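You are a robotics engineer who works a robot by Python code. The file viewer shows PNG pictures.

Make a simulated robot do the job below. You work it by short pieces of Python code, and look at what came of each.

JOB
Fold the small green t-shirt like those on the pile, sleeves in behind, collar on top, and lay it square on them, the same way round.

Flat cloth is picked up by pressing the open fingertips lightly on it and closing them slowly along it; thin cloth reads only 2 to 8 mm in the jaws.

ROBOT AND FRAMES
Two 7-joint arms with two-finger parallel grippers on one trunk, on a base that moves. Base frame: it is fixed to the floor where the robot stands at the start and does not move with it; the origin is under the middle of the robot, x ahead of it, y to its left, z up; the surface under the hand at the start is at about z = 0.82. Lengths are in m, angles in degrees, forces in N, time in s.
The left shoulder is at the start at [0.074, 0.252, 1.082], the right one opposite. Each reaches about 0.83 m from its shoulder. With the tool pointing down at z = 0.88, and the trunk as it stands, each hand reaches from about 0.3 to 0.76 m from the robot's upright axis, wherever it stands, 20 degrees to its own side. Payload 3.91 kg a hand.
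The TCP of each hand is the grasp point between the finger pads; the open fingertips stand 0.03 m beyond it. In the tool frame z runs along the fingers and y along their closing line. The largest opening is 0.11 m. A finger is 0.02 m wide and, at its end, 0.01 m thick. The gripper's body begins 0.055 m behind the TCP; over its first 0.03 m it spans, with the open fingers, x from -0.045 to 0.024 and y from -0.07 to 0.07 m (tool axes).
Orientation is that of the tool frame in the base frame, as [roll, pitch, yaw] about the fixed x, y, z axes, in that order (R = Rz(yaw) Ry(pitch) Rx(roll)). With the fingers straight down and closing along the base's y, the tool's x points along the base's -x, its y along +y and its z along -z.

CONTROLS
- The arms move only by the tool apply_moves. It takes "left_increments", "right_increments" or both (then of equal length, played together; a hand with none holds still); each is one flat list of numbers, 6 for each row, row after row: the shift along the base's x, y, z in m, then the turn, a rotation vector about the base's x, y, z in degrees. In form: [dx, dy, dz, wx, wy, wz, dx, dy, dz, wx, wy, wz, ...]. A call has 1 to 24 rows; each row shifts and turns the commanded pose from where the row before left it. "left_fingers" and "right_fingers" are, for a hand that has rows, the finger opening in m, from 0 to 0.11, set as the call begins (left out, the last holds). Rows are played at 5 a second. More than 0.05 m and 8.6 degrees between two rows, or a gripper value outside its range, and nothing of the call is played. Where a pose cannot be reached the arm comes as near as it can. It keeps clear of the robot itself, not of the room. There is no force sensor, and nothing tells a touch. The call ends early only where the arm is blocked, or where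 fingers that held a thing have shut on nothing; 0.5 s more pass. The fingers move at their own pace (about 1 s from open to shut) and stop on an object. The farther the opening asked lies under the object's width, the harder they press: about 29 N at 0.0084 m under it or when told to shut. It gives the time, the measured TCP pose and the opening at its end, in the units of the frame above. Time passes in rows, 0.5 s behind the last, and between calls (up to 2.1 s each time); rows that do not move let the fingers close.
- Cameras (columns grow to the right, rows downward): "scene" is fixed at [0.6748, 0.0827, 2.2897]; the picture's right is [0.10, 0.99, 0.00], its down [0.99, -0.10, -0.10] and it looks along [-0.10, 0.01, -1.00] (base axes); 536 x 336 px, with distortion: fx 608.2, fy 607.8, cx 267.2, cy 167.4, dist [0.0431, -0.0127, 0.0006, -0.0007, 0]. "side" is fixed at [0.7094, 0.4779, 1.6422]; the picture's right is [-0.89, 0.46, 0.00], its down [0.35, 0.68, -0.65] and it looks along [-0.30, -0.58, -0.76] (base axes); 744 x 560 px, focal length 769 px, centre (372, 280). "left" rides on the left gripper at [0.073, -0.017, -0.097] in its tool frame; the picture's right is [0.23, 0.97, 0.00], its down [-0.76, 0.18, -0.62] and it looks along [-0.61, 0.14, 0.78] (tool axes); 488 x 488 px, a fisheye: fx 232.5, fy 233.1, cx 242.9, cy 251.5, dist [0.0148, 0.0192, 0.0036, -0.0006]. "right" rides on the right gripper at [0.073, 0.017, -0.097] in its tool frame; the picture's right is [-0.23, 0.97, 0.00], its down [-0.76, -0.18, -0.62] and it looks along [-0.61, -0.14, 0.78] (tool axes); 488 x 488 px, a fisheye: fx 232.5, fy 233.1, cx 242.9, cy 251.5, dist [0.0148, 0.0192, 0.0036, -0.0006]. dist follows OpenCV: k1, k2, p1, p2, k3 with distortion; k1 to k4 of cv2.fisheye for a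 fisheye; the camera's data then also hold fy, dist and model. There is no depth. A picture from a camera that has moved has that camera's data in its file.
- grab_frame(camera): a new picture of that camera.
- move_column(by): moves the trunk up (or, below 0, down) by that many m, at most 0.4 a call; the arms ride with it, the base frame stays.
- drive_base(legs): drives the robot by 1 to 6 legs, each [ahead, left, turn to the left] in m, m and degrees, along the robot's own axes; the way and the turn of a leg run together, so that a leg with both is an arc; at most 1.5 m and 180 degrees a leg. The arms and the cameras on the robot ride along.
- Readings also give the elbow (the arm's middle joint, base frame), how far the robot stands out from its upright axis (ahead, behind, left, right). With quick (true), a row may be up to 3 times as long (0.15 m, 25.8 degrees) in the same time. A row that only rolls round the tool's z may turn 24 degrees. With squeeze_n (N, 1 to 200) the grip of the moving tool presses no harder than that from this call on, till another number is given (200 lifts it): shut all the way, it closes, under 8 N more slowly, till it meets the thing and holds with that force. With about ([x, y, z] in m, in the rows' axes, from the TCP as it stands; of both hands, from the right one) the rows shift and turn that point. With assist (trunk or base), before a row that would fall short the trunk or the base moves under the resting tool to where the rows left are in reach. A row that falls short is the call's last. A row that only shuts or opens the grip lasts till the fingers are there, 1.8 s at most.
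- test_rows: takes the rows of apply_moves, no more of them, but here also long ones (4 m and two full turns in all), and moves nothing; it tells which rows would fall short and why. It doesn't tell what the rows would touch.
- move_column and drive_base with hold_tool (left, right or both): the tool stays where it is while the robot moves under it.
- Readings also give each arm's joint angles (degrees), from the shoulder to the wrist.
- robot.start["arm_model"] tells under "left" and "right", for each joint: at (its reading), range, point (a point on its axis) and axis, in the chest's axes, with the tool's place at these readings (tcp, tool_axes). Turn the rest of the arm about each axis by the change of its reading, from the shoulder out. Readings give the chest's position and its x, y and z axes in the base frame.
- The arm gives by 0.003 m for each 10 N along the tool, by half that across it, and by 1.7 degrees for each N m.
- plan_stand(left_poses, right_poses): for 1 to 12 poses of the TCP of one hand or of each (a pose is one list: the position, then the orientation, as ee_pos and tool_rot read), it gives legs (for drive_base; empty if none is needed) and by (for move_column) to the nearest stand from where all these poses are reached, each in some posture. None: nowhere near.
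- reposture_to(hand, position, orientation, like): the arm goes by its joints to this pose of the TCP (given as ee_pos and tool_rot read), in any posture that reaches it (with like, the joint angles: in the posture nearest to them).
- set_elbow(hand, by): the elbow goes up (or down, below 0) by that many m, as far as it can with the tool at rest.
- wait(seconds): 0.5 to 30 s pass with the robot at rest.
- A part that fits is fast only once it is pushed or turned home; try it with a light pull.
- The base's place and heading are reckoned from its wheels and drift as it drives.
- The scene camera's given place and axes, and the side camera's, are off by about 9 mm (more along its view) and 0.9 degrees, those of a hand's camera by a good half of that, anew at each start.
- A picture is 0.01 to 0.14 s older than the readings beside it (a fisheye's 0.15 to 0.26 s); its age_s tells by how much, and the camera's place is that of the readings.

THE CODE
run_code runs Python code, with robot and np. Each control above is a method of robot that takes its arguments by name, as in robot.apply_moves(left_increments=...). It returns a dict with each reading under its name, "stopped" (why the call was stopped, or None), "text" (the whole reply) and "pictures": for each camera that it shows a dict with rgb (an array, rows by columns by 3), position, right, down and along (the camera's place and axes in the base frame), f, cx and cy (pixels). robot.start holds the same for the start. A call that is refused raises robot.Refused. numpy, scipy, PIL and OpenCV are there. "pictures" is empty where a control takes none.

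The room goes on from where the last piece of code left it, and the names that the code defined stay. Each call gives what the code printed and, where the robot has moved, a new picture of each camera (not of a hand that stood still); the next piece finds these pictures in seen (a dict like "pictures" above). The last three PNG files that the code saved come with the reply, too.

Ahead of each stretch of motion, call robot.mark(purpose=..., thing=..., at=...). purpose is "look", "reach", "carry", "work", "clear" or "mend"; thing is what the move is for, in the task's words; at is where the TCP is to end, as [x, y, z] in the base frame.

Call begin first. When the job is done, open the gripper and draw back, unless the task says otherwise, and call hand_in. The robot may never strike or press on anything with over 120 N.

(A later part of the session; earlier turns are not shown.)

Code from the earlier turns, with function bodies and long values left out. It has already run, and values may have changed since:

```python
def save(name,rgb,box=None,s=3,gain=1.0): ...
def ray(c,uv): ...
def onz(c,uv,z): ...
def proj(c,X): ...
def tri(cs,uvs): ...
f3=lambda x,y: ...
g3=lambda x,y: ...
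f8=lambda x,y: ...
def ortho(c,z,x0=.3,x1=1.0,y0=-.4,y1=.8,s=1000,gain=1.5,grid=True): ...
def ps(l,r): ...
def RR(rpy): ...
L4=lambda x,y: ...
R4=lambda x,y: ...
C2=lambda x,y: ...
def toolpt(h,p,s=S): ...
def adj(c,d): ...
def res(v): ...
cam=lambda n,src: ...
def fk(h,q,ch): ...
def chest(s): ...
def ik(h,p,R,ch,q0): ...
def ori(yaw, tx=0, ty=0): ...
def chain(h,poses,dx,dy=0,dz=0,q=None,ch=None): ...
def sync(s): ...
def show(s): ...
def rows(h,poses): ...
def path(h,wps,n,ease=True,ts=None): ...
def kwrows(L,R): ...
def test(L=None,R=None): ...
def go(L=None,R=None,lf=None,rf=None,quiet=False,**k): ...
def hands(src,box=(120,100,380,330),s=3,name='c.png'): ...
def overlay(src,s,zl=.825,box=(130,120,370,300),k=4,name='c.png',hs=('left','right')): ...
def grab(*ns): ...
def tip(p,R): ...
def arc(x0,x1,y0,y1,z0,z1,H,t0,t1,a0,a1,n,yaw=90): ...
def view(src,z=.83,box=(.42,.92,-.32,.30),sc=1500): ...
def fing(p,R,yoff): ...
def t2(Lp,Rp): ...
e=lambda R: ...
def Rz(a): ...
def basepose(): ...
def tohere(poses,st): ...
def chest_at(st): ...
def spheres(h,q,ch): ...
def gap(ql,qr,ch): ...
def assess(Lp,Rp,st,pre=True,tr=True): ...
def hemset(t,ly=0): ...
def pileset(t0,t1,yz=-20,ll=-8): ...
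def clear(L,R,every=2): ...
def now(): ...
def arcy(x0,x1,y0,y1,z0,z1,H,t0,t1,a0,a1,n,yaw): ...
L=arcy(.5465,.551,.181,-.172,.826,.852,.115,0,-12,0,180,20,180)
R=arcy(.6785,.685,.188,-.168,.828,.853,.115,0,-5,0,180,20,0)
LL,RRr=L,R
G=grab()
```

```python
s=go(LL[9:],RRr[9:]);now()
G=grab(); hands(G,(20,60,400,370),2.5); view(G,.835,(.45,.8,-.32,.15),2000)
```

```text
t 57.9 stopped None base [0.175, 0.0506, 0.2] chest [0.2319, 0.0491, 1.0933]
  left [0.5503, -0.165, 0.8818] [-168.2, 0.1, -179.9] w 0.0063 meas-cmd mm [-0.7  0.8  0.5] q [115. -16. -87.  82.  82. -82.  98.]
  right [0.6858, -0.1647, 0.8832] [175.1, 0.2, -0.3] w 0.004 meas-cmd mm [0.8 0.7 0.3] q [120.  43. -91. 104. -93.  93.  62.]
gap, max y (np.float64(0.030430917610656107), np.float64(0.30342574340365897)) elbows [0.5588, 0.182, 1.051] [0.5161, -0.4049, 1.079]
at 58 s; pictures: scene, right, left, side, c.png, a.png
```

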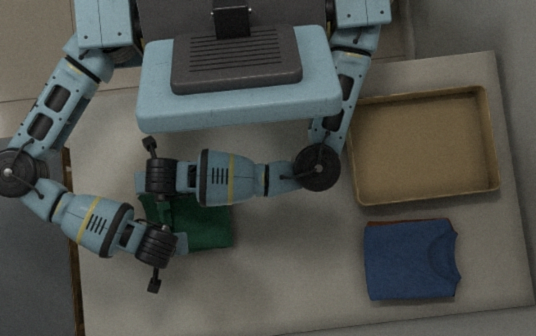

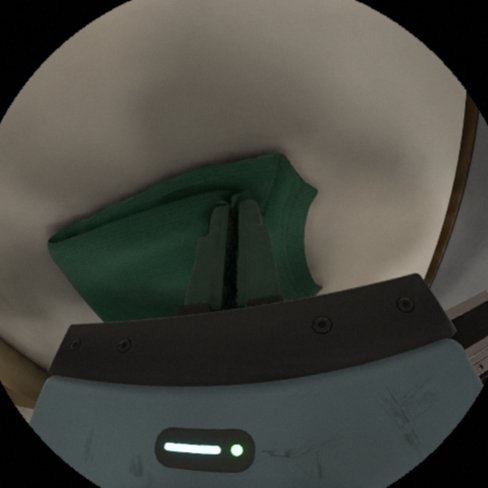

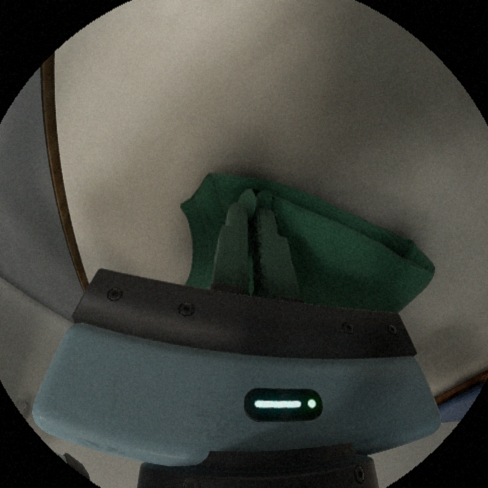

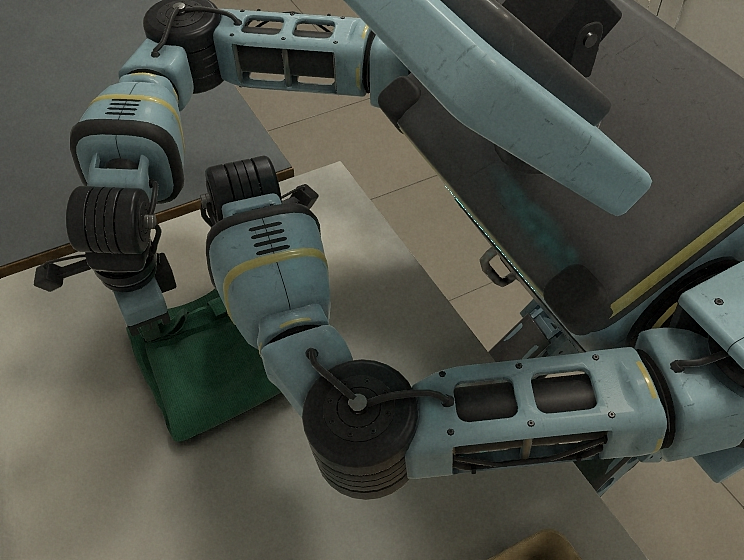

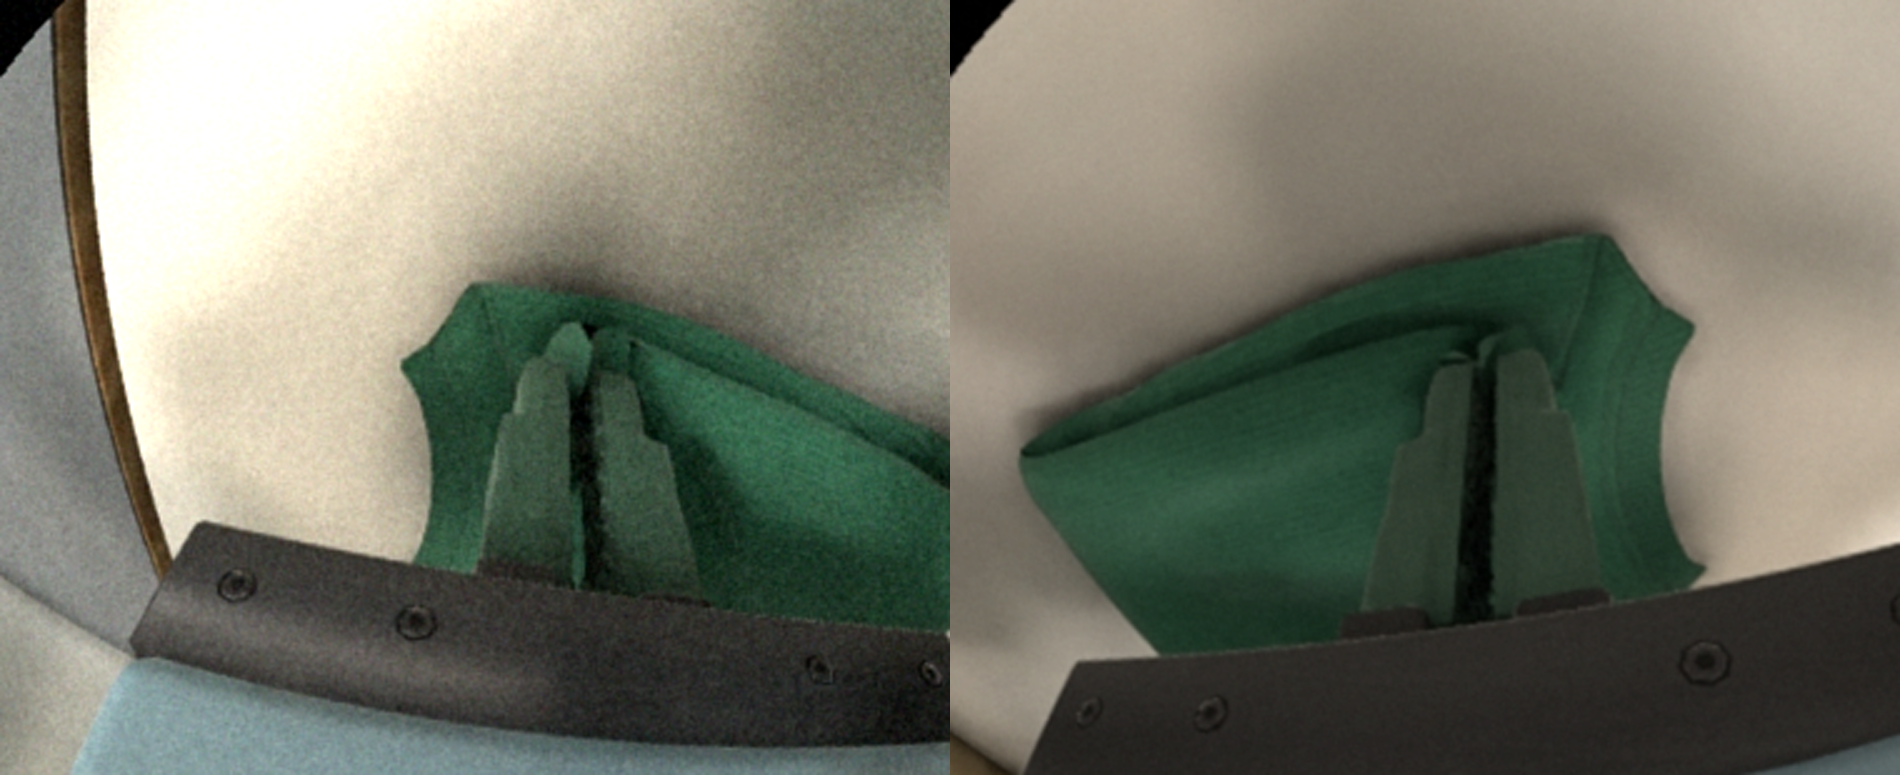

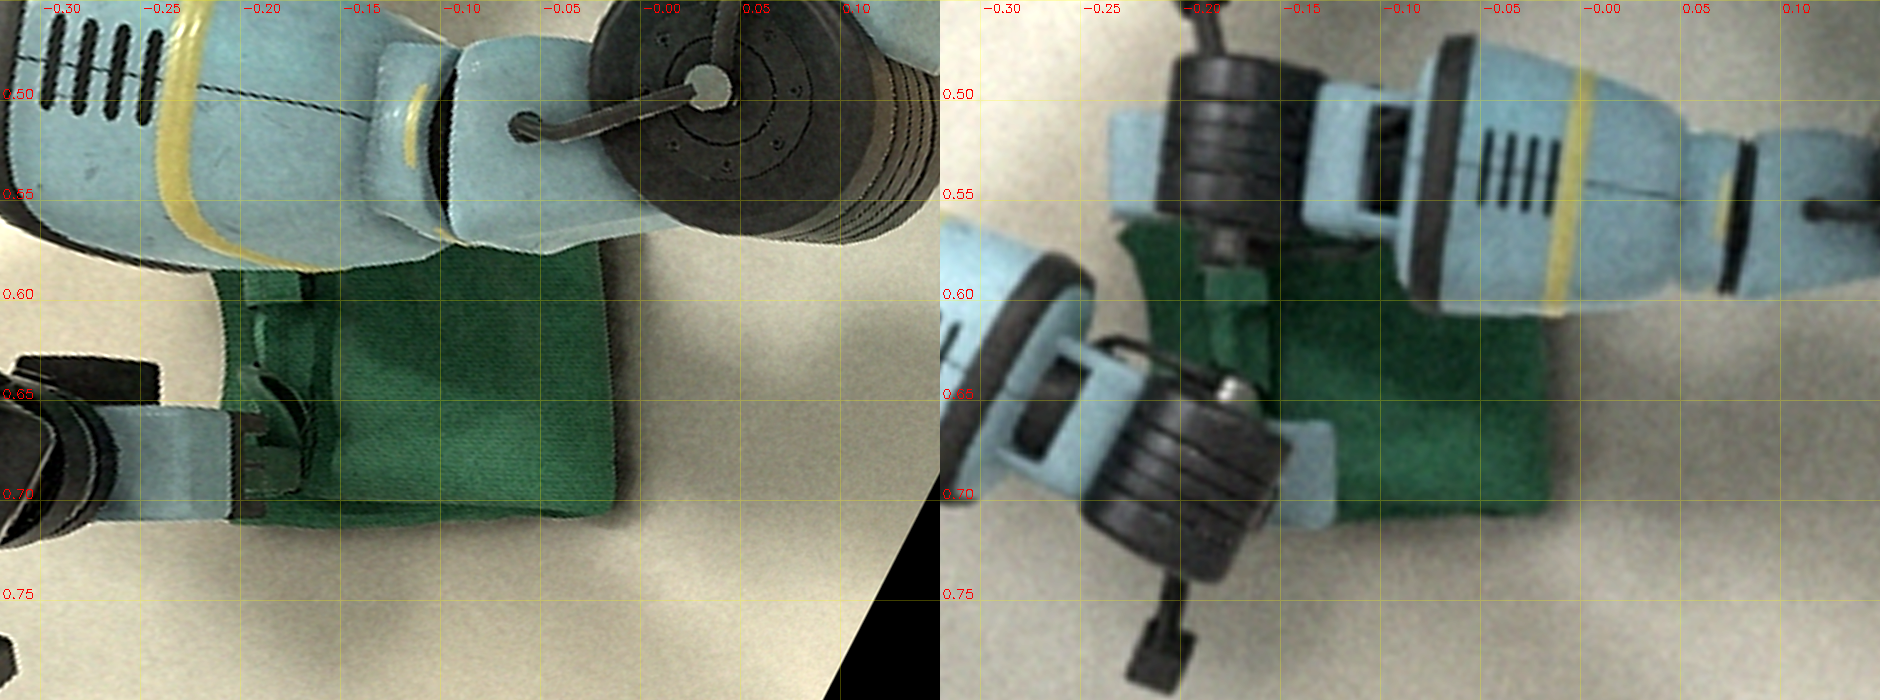

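```python
L=path('left',[tip((.551,-.173,.845),ori(180,-12))],2)
R=path('right',[tip((.685,-.171,.846),ori(0,-5))],2)
s=go(L,R)
robot.mark(purpose='clear',thing='green t-shirt, hem',at=[0.551,-0.19,0.92])
T=[0,.2,.42,.62,.8,1]
L=path('left',[tip((.551,-.175,.847),ori(180,-13)),tip((.551,-.193,.8465),ori(180,-18)),tip((.551,-.214,.847),ori(180,-24)),tip((.551,-.222,.862),ori(180,-26)),tip((.55,-.205,.892),ori(180,-22))],11,ease=False,ts=T)
R=path('right',[tip((.685,-.173,.847),ori(0,-6)),tip((.685,-.191,.8465),ori(0,-9)),tip((.685,-.212,.847),ori(0,-12)),tip((.685,-.220,.862),ori(0,-12)),tip((.686,-.205,.892),ori(0,-10))],11,ease=False,ts=T)
test(L,R);clear(L,R,3)
s=go(L,R,lf=.02,rf=.02)
G=grab(); hands(G,(20,60,400,370),2.5); view(G,.835,(.45,.8,-.32,.15),2000)
```

```text
t 58.9 stopped None base [0.175, 0.0506, 0.2] chest [0.2319, 0.0491, 1.0933]
  left [0.5506, -0.1659, 0.8752] [-168.2, 0.2, -179.9] w 0.0063 meas-cmd mm [-0.4  0.9  0.9] q [114. -16. -88.  82.  81. -82.  97.]
  right [0.6855, -0.1674, 0.8765] [175.1, 0.2, -0.3] w 0.004 meas-cmd mm [0.5 1.  0.6] q [120.  43. -91. 104. -94.  93.  62.]
left_increments 11 max step 0.019 m 2.7 deg
right_increments 11 max step 0.018 m 1.4 deg
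every row is in reach
0: e0/0 gap 0.029 y 0.30 | 3: e0/0 gap 0.029 y 0.30 | 6: e0/0 gap 0.030 y 0.30 | 9: e0/0 gap 0.032 y 0.30 | 10: e0/0 gap 0.033 y 0.30
t 61.9 stopped None base [0.1751, 0.0506, 0.2] chest [0.2319, 0.0493, 1.0939]
  left [0.5502, -0.1921, 0.9203] [-157.9, 0.1, -179.9] w 0.0203 meas-cmd mm [0.2 1.7 0.5] q [115. -15. -82.  83.  80. -77.  98.]
  right [0.6868, -0.1987, 0.9221] [169.9, 0.3, 0.1] w 0.0201 meas-cmd mm [0.8 1.1 0.6] q [125.  45. -91. 104. -92. 100.  59.]
at 62 s; pictures: scene, right, left, side, c.png, a.png
```

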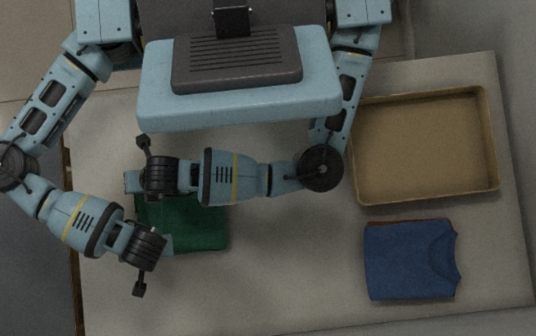

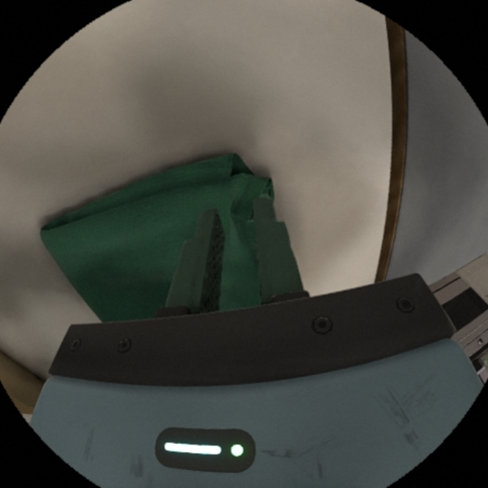

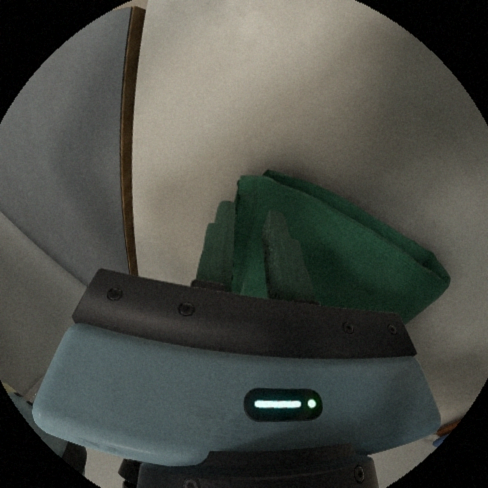

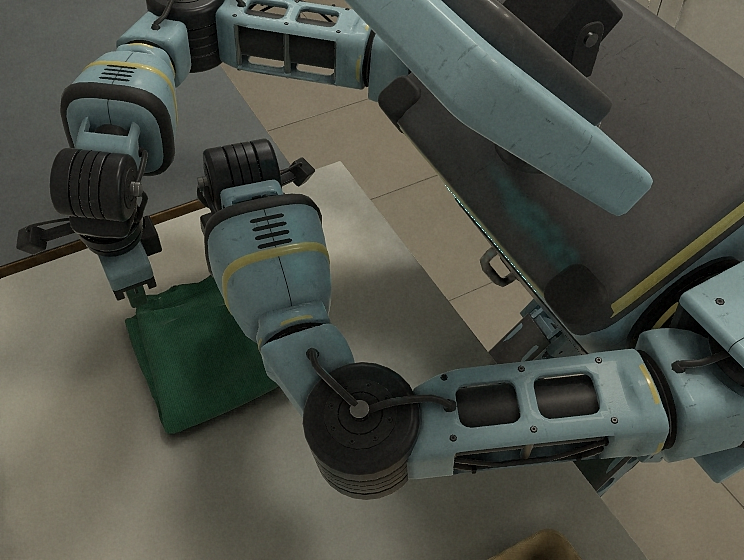

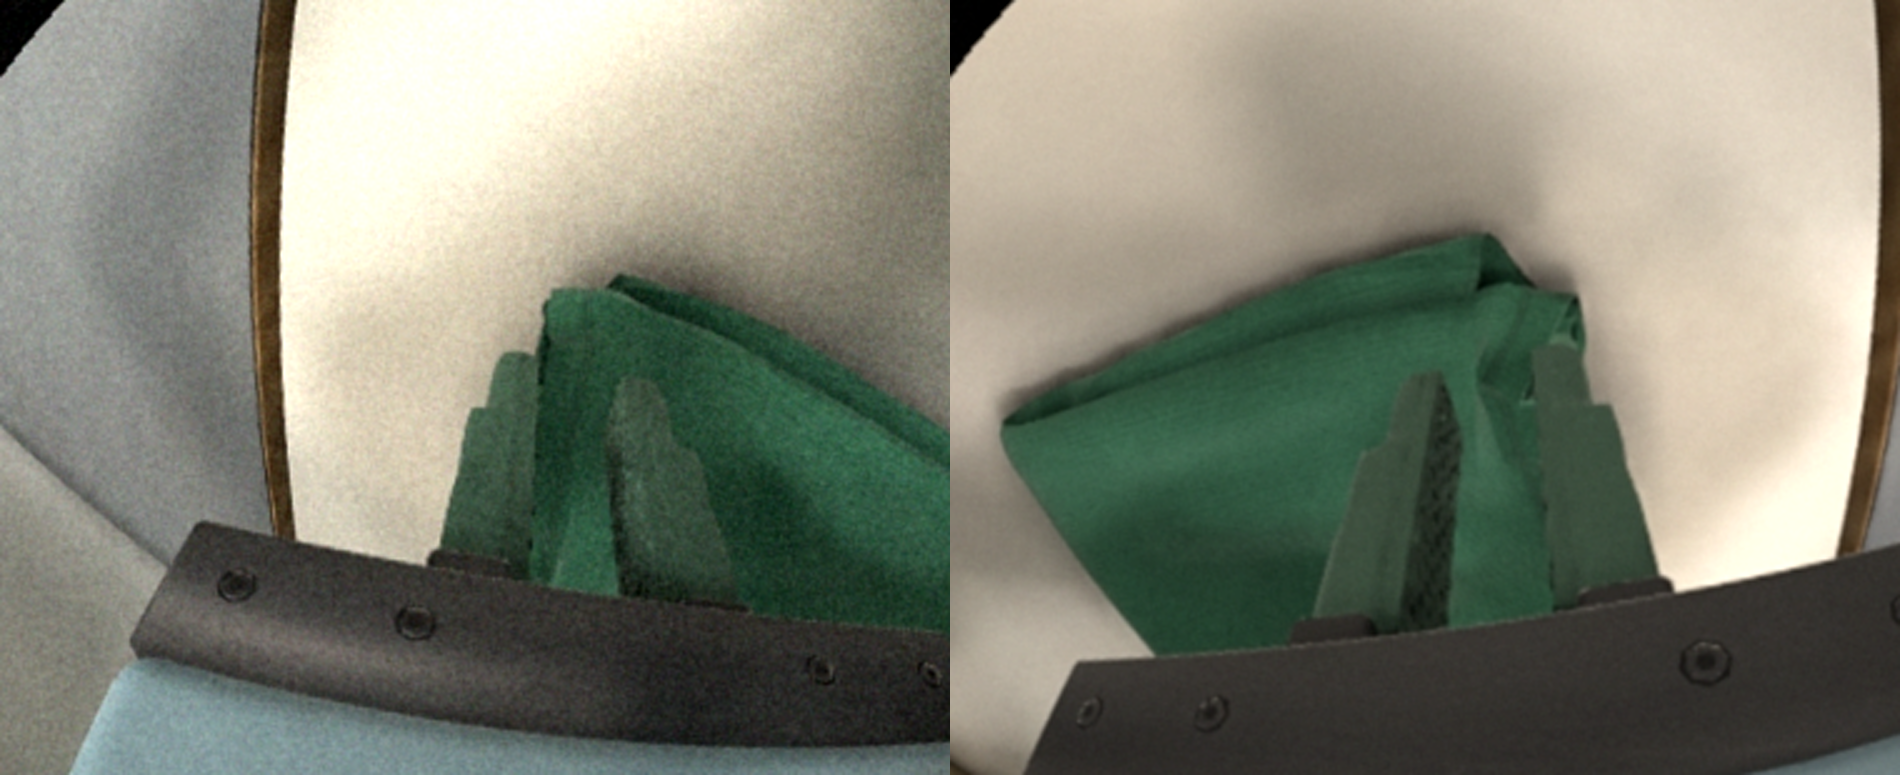

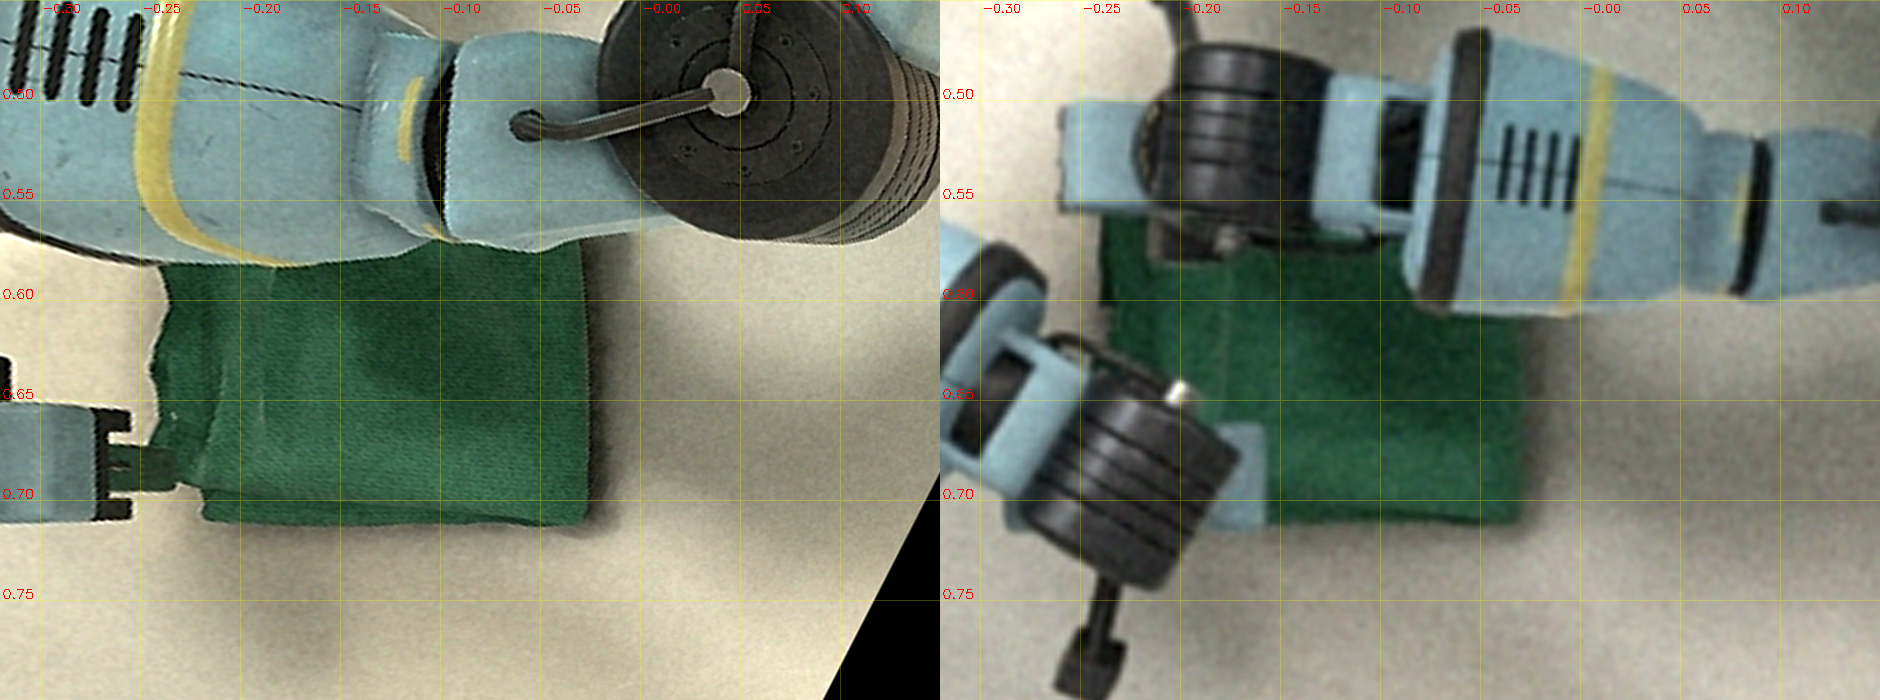

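```python
print(onz(cam('left',G),[(450,280)],.835),onz(cam('right',G),[(40,230)],.835))
robot.mark(purpose='reach',thing='folded green t-shirt, both corners of its fold',at=[0.553,-0.04,0.862])
L=path('left',[((.552,-.10,.915),ori(180,-9)),((.553,-.042,.888),ori(180))],8)
R=path('right',[((.689,-.10,.915),ori(0,-4)),((.690,-.036,.890),ori(0))],8)
test(L,R);clear(L,R,3)
s=go(L,R,lf=.04,rf=.04)
G=grab(); overlay(G,s,.834,box=(60,100,400,320),k=3); view(G,.835,(.45,.8,-.32,.15),2000)
```

```text
[[ 0.553  -0.0122  0.835 ]] [[ 0.7126 -0.0238  0.835 ]]
left_increments 8 max step 0.023 m 3.3 deg
right_increments 8 max step 0.025 m 1.5 deg
every row is in reach
0: e0/0 gap 0.032 y 0.31 | 3: e0/0 gap 0.031 y 0.32 | 6: e0/0 gap 0.031 y 0.33 | 7: e0/0 gap 0.031 y 0.34
t 64.0 stopped None base [0.175, 0.0506, 0.2] chest [0.2323, 0.049, 1.0914]
  left [0.5527, -0.0411, 0.8882] [-179.9, 0.3, -179.9] w 0.0404 meas-cmd mm [-0.3  0.9  0.2] q [118.  -1. -88. 100.  87. -93. 101.]
  right [0.6897, -0.0347, 0.8899] [179.8, 0.1, 0.0] w 0.04 meas-cmd mm [-0.3  1.3 -0.1] q [120.  25. -89.  96. -90.  91.  72.]
at 64 s; pictures: scene, right, left, side, a.png
```

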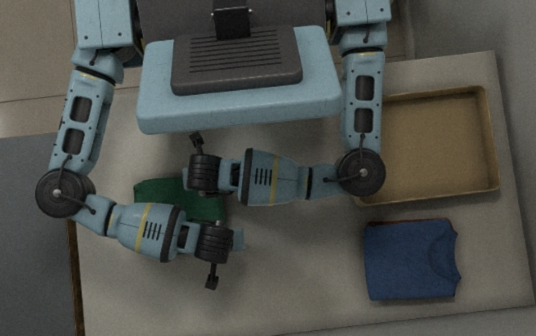

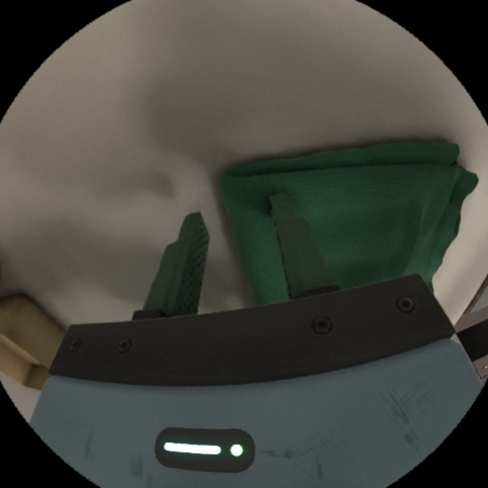

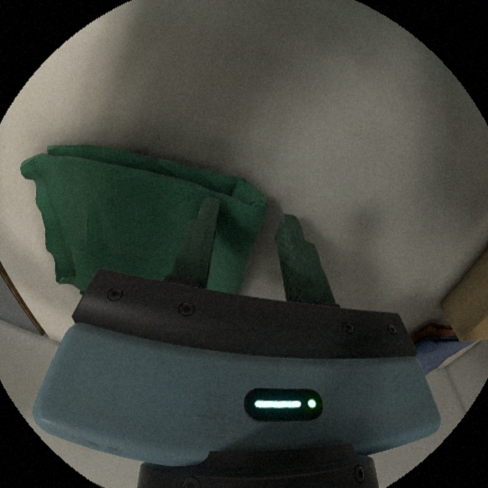

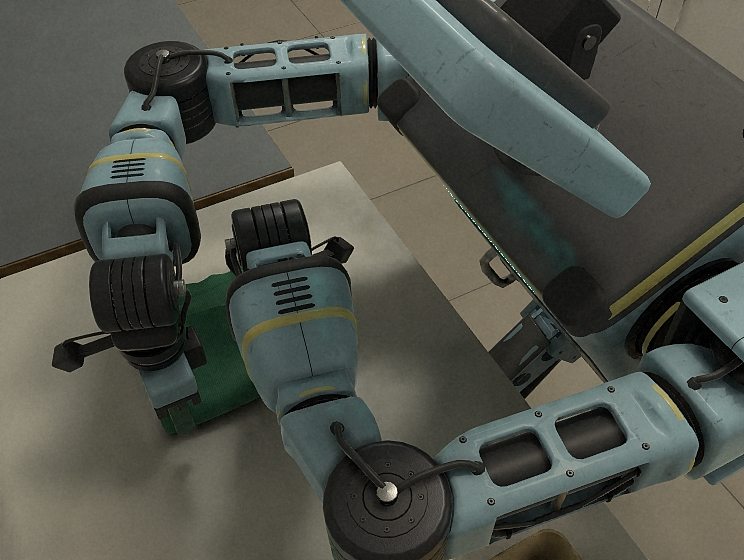

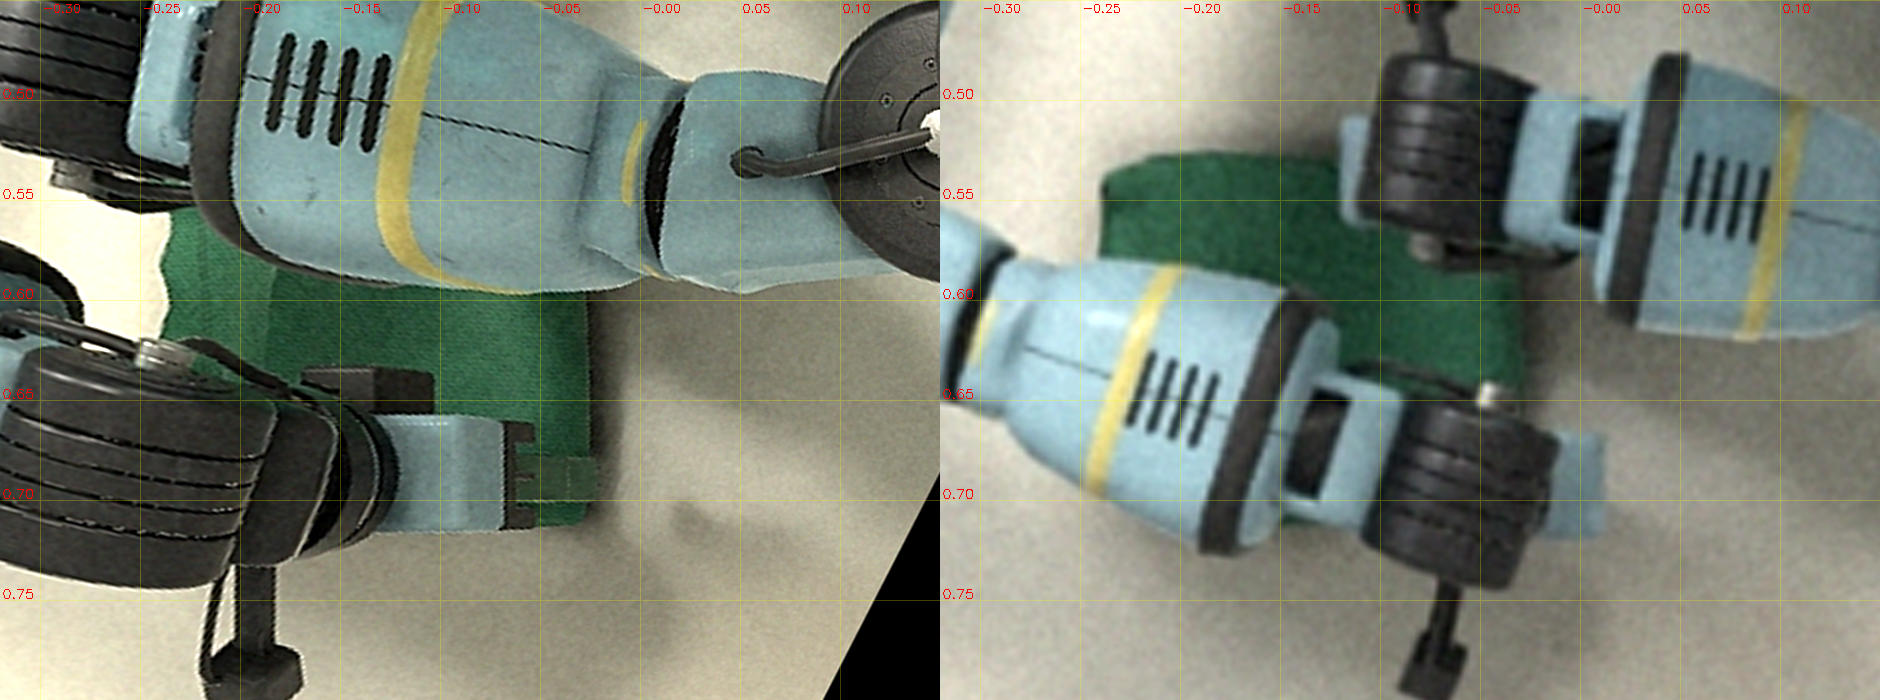

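```python
overlay(G,s,.834,box=(150,130,330,290),k=5,name='c.png')
save('b.png',G['left']['rgb'],(0,110,320,330),5,2.2)
save('a.png',G['right']['rgb'],(190,110,488,330),5,1.9)
for z in (.83,.84,.85):
    print(z,onz(cam('left',G),[(266,201),(258,235),(242,285)],z),onz(cam('right',G),[(221,175),(228,215),(254,300)],z))
```

```text
0.83 [[ 0.5512 -0.0271  0.83  ]
 [ 0.5829 -0.0249  0.83  ]
 [ 0.6447 -0.0246  0.83  ]] [[ 0.7094 -0.0284  0.83  ]
 [ 0.6781 -0.0249  0.83  ]
 [ 0.5791 -0.0244  0.83  ]]
0.84 [[ 0.5466 -0.0292  0.84  ]
 [ 0.5763 -0.0272  0.84  ]
 [ 0.6342 -0.0269  0.84  ]] [[ 0.7127 -0.03    0.84  ]
 [ 0.6835 -0.0268  0.84  ]
 [ 0.591  -0.0263  0.84  ]]
0.85 [[ 0.542  -0.0313  0.85  ]
 [ 0.5698 -0.0294  0.85  ]
 [ 0.6238 -0.0292  0.85  ]] [[ 0.7159 -0.0317  0.85  ]
 [ 0.6888 -0.0286  0.85  ]
 [ 0.6029 -0.0282  0.85  ]]
at 64 s; pictures: c.png, b.png, a.png
```

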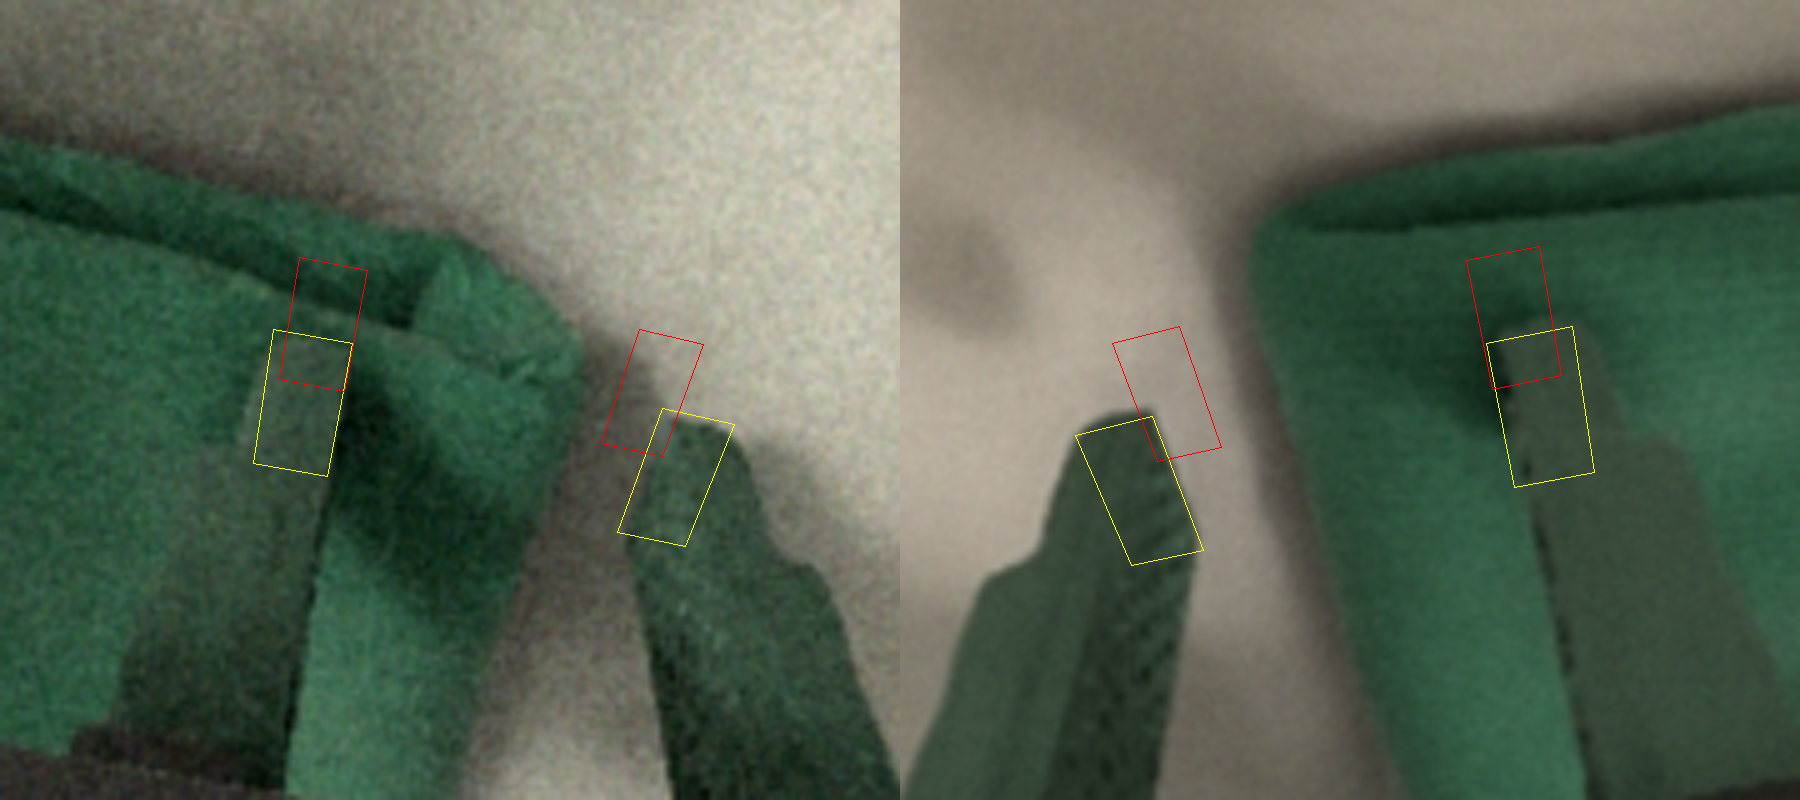

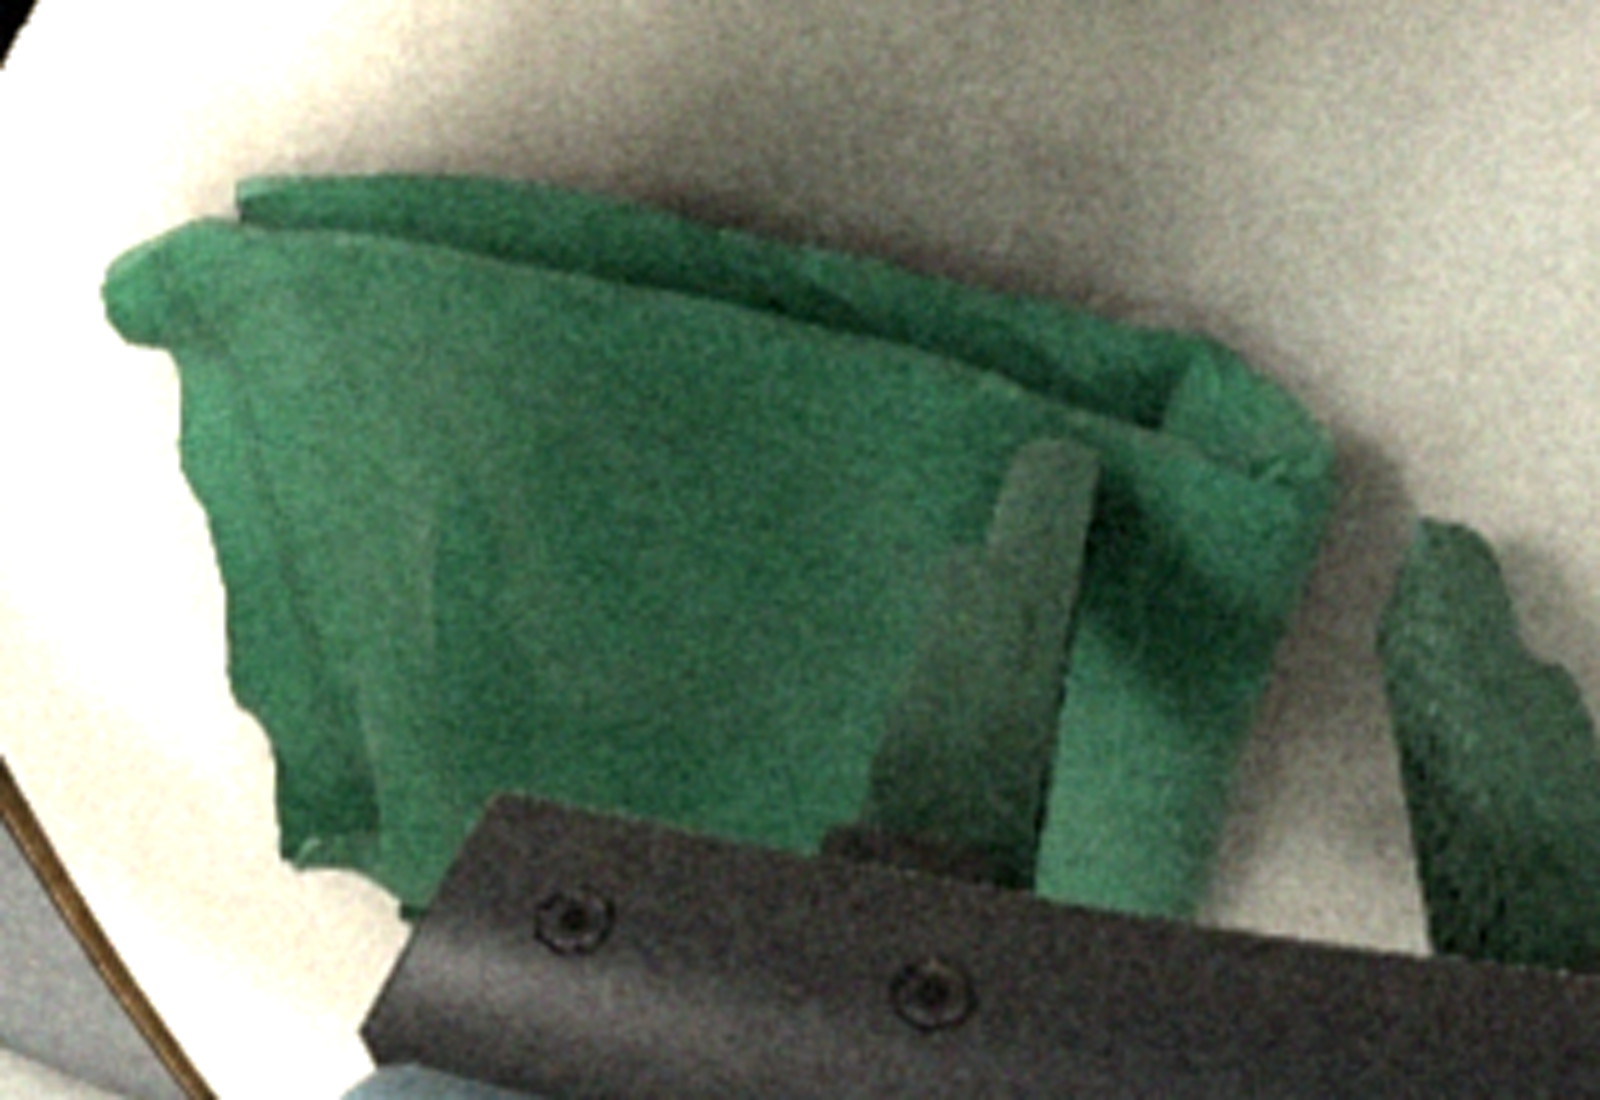

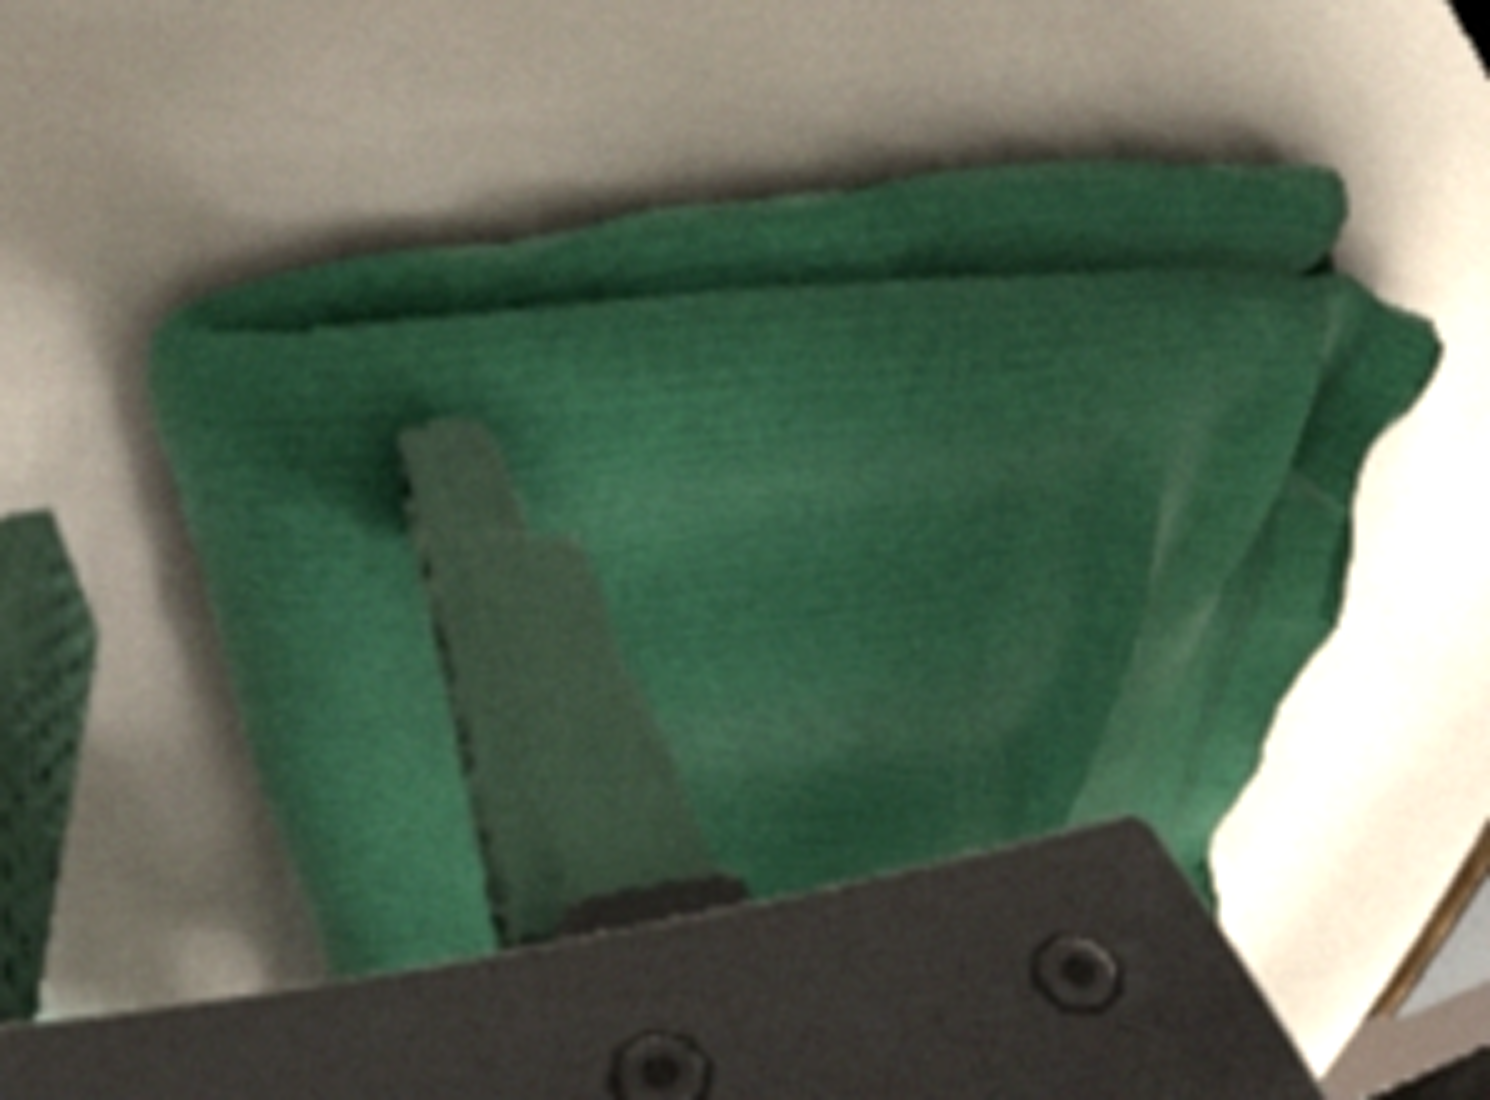

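```python
L=path('left',[((.561,-.0365,.876),ori(180)),((.562,-.036,.8625),ori(180))],5)
R=path('right',[((.693,-.036,.878),ori(0)),((.6935,-.036,.8645),ori(0))],5)
s=go(L,R);now()
G=grab(); hands(G,(130,110,350,320),4)
```

```text
t 65.5 stopped None base [0.175, 0.0506, 0.2] chest [0.2321, 0.0493, 1.0914]
  left [0.5618, -0.0345, 0.8634] [-179.8, 0.3, -179.9] w 0.0404 meas-cmd mm [-0.2  1.5  0.9] q [116.   0. -90. 100.  84. -91.  99.]
  right [0.6933, -0.0353, 0.8661] [179.7, 0.1, -0.1] w 0.04 meas-cmd mm [-0.2  0.7  1.6] q [118.  25. -91.  96. -93.  89.  71.]
gap, max y (np.float64(0.026685857956900007), np.float64(0.3403282028512659)) elbows [0.5809, 0.2741, 1.0508] [0.565, -0.3139, 1.066]
at 66 s; pictures: scene, right, left, side, c.png
```

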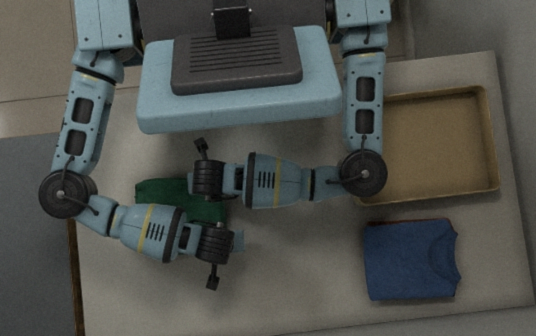

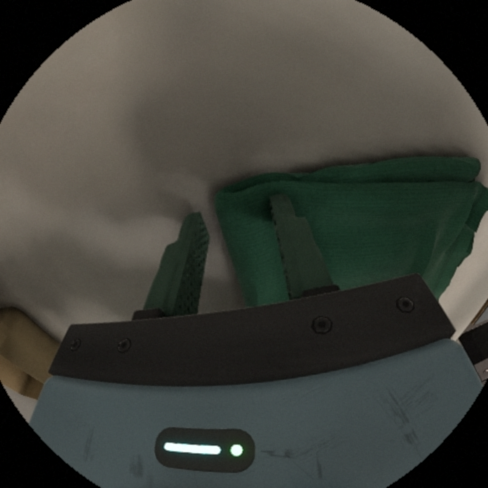

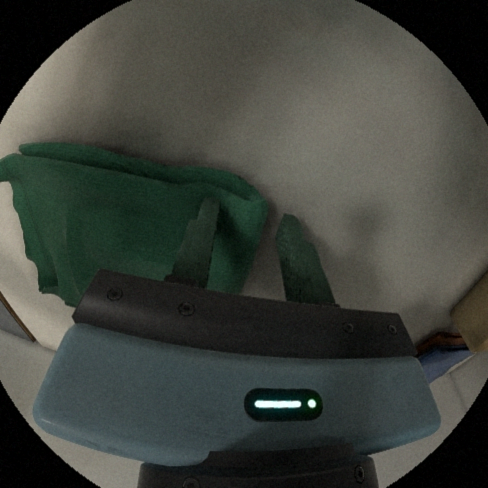

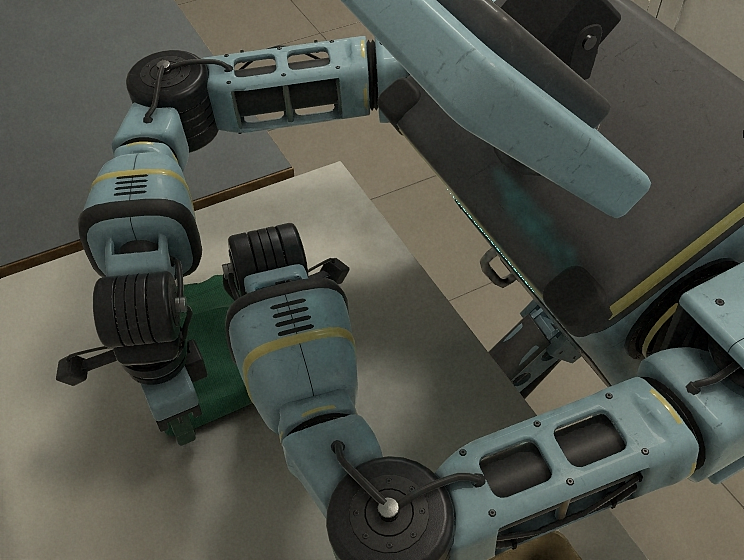

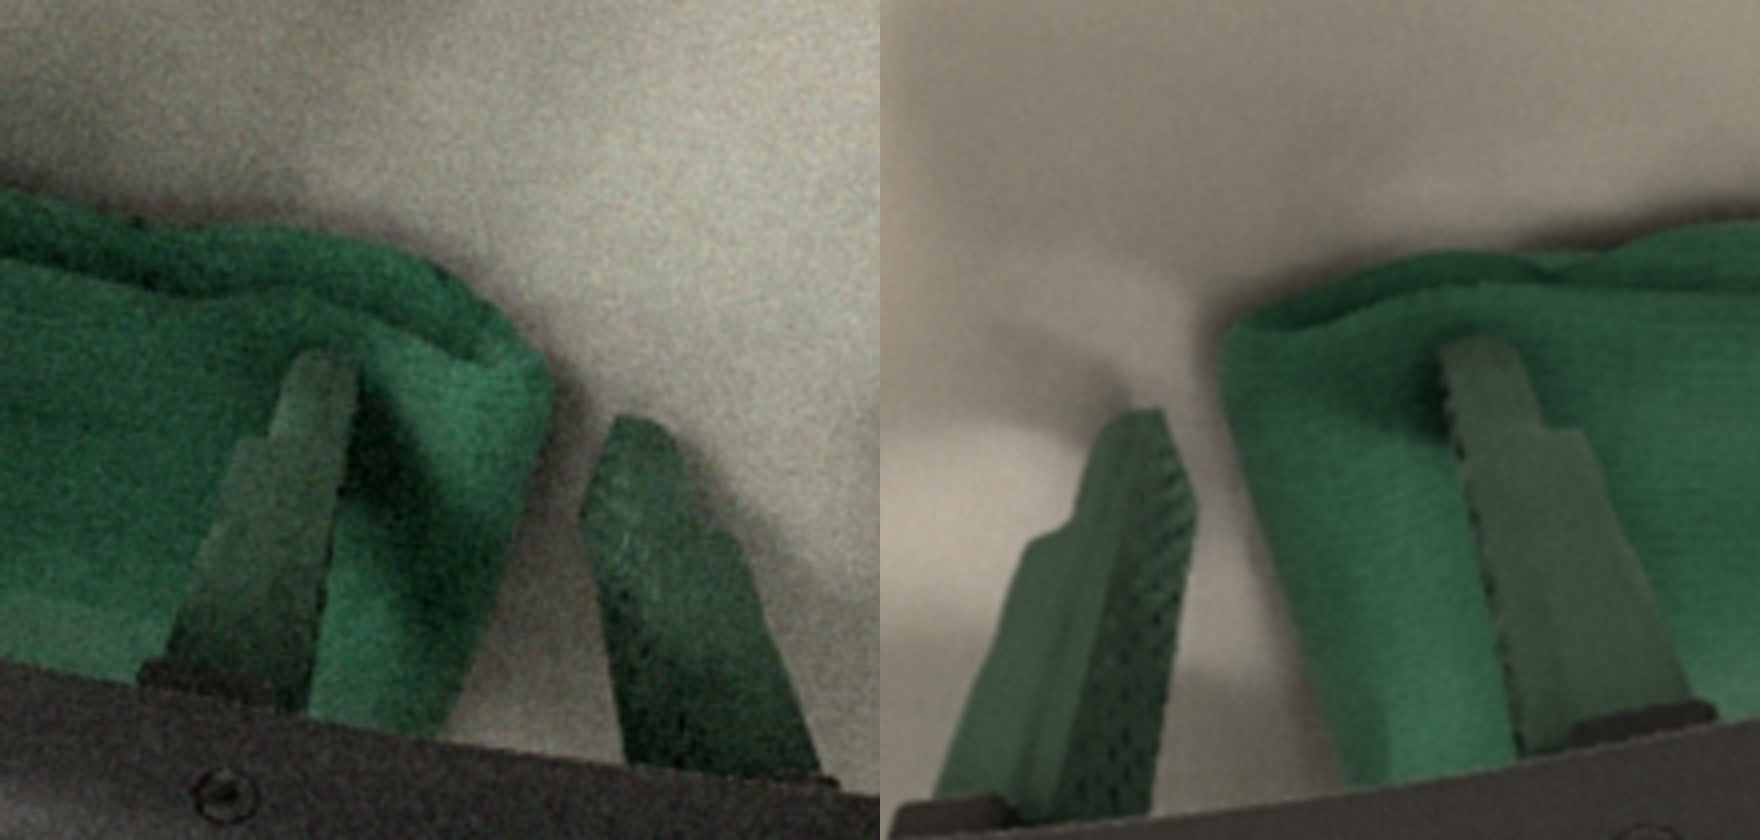

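```python
L=path('left',[((.562,-.049,.8620),ori(180))],5,ease=False)
R=path('right',[((.6935,-.049,.8645),ori(0))],5,ease=False)
L+=L[-1:]*3;R+=R[-1:]*3
s=go(L,R,lf=0,rf=0,squeeze_n=7)
G=grab(); hands(G,(130,110,350,320),4)
```

```text
t 67.7 stopped None base [0.175, 0.0506, 0.2] chest [0.2321, 0.0492, 1.0914]
  left [0.5619, -0.0481, 0.8631] [-180.0, 0.1, -180.0] w 0.0127 meas-cmd mm [-0.1  0.9  1.1] q [116.  -2. -90.  97.  84. -91.  99.]
  right [0.6935, -0.0474, 0.8661] [179.9, 0.2, 0.2] w 0.013 meas-cmd mm [0.  1.6 1.6] q [118.  27. -90.  96. -93.  89.  70.]
at 68 s; pictures: scene, right, left, side, c.png
```

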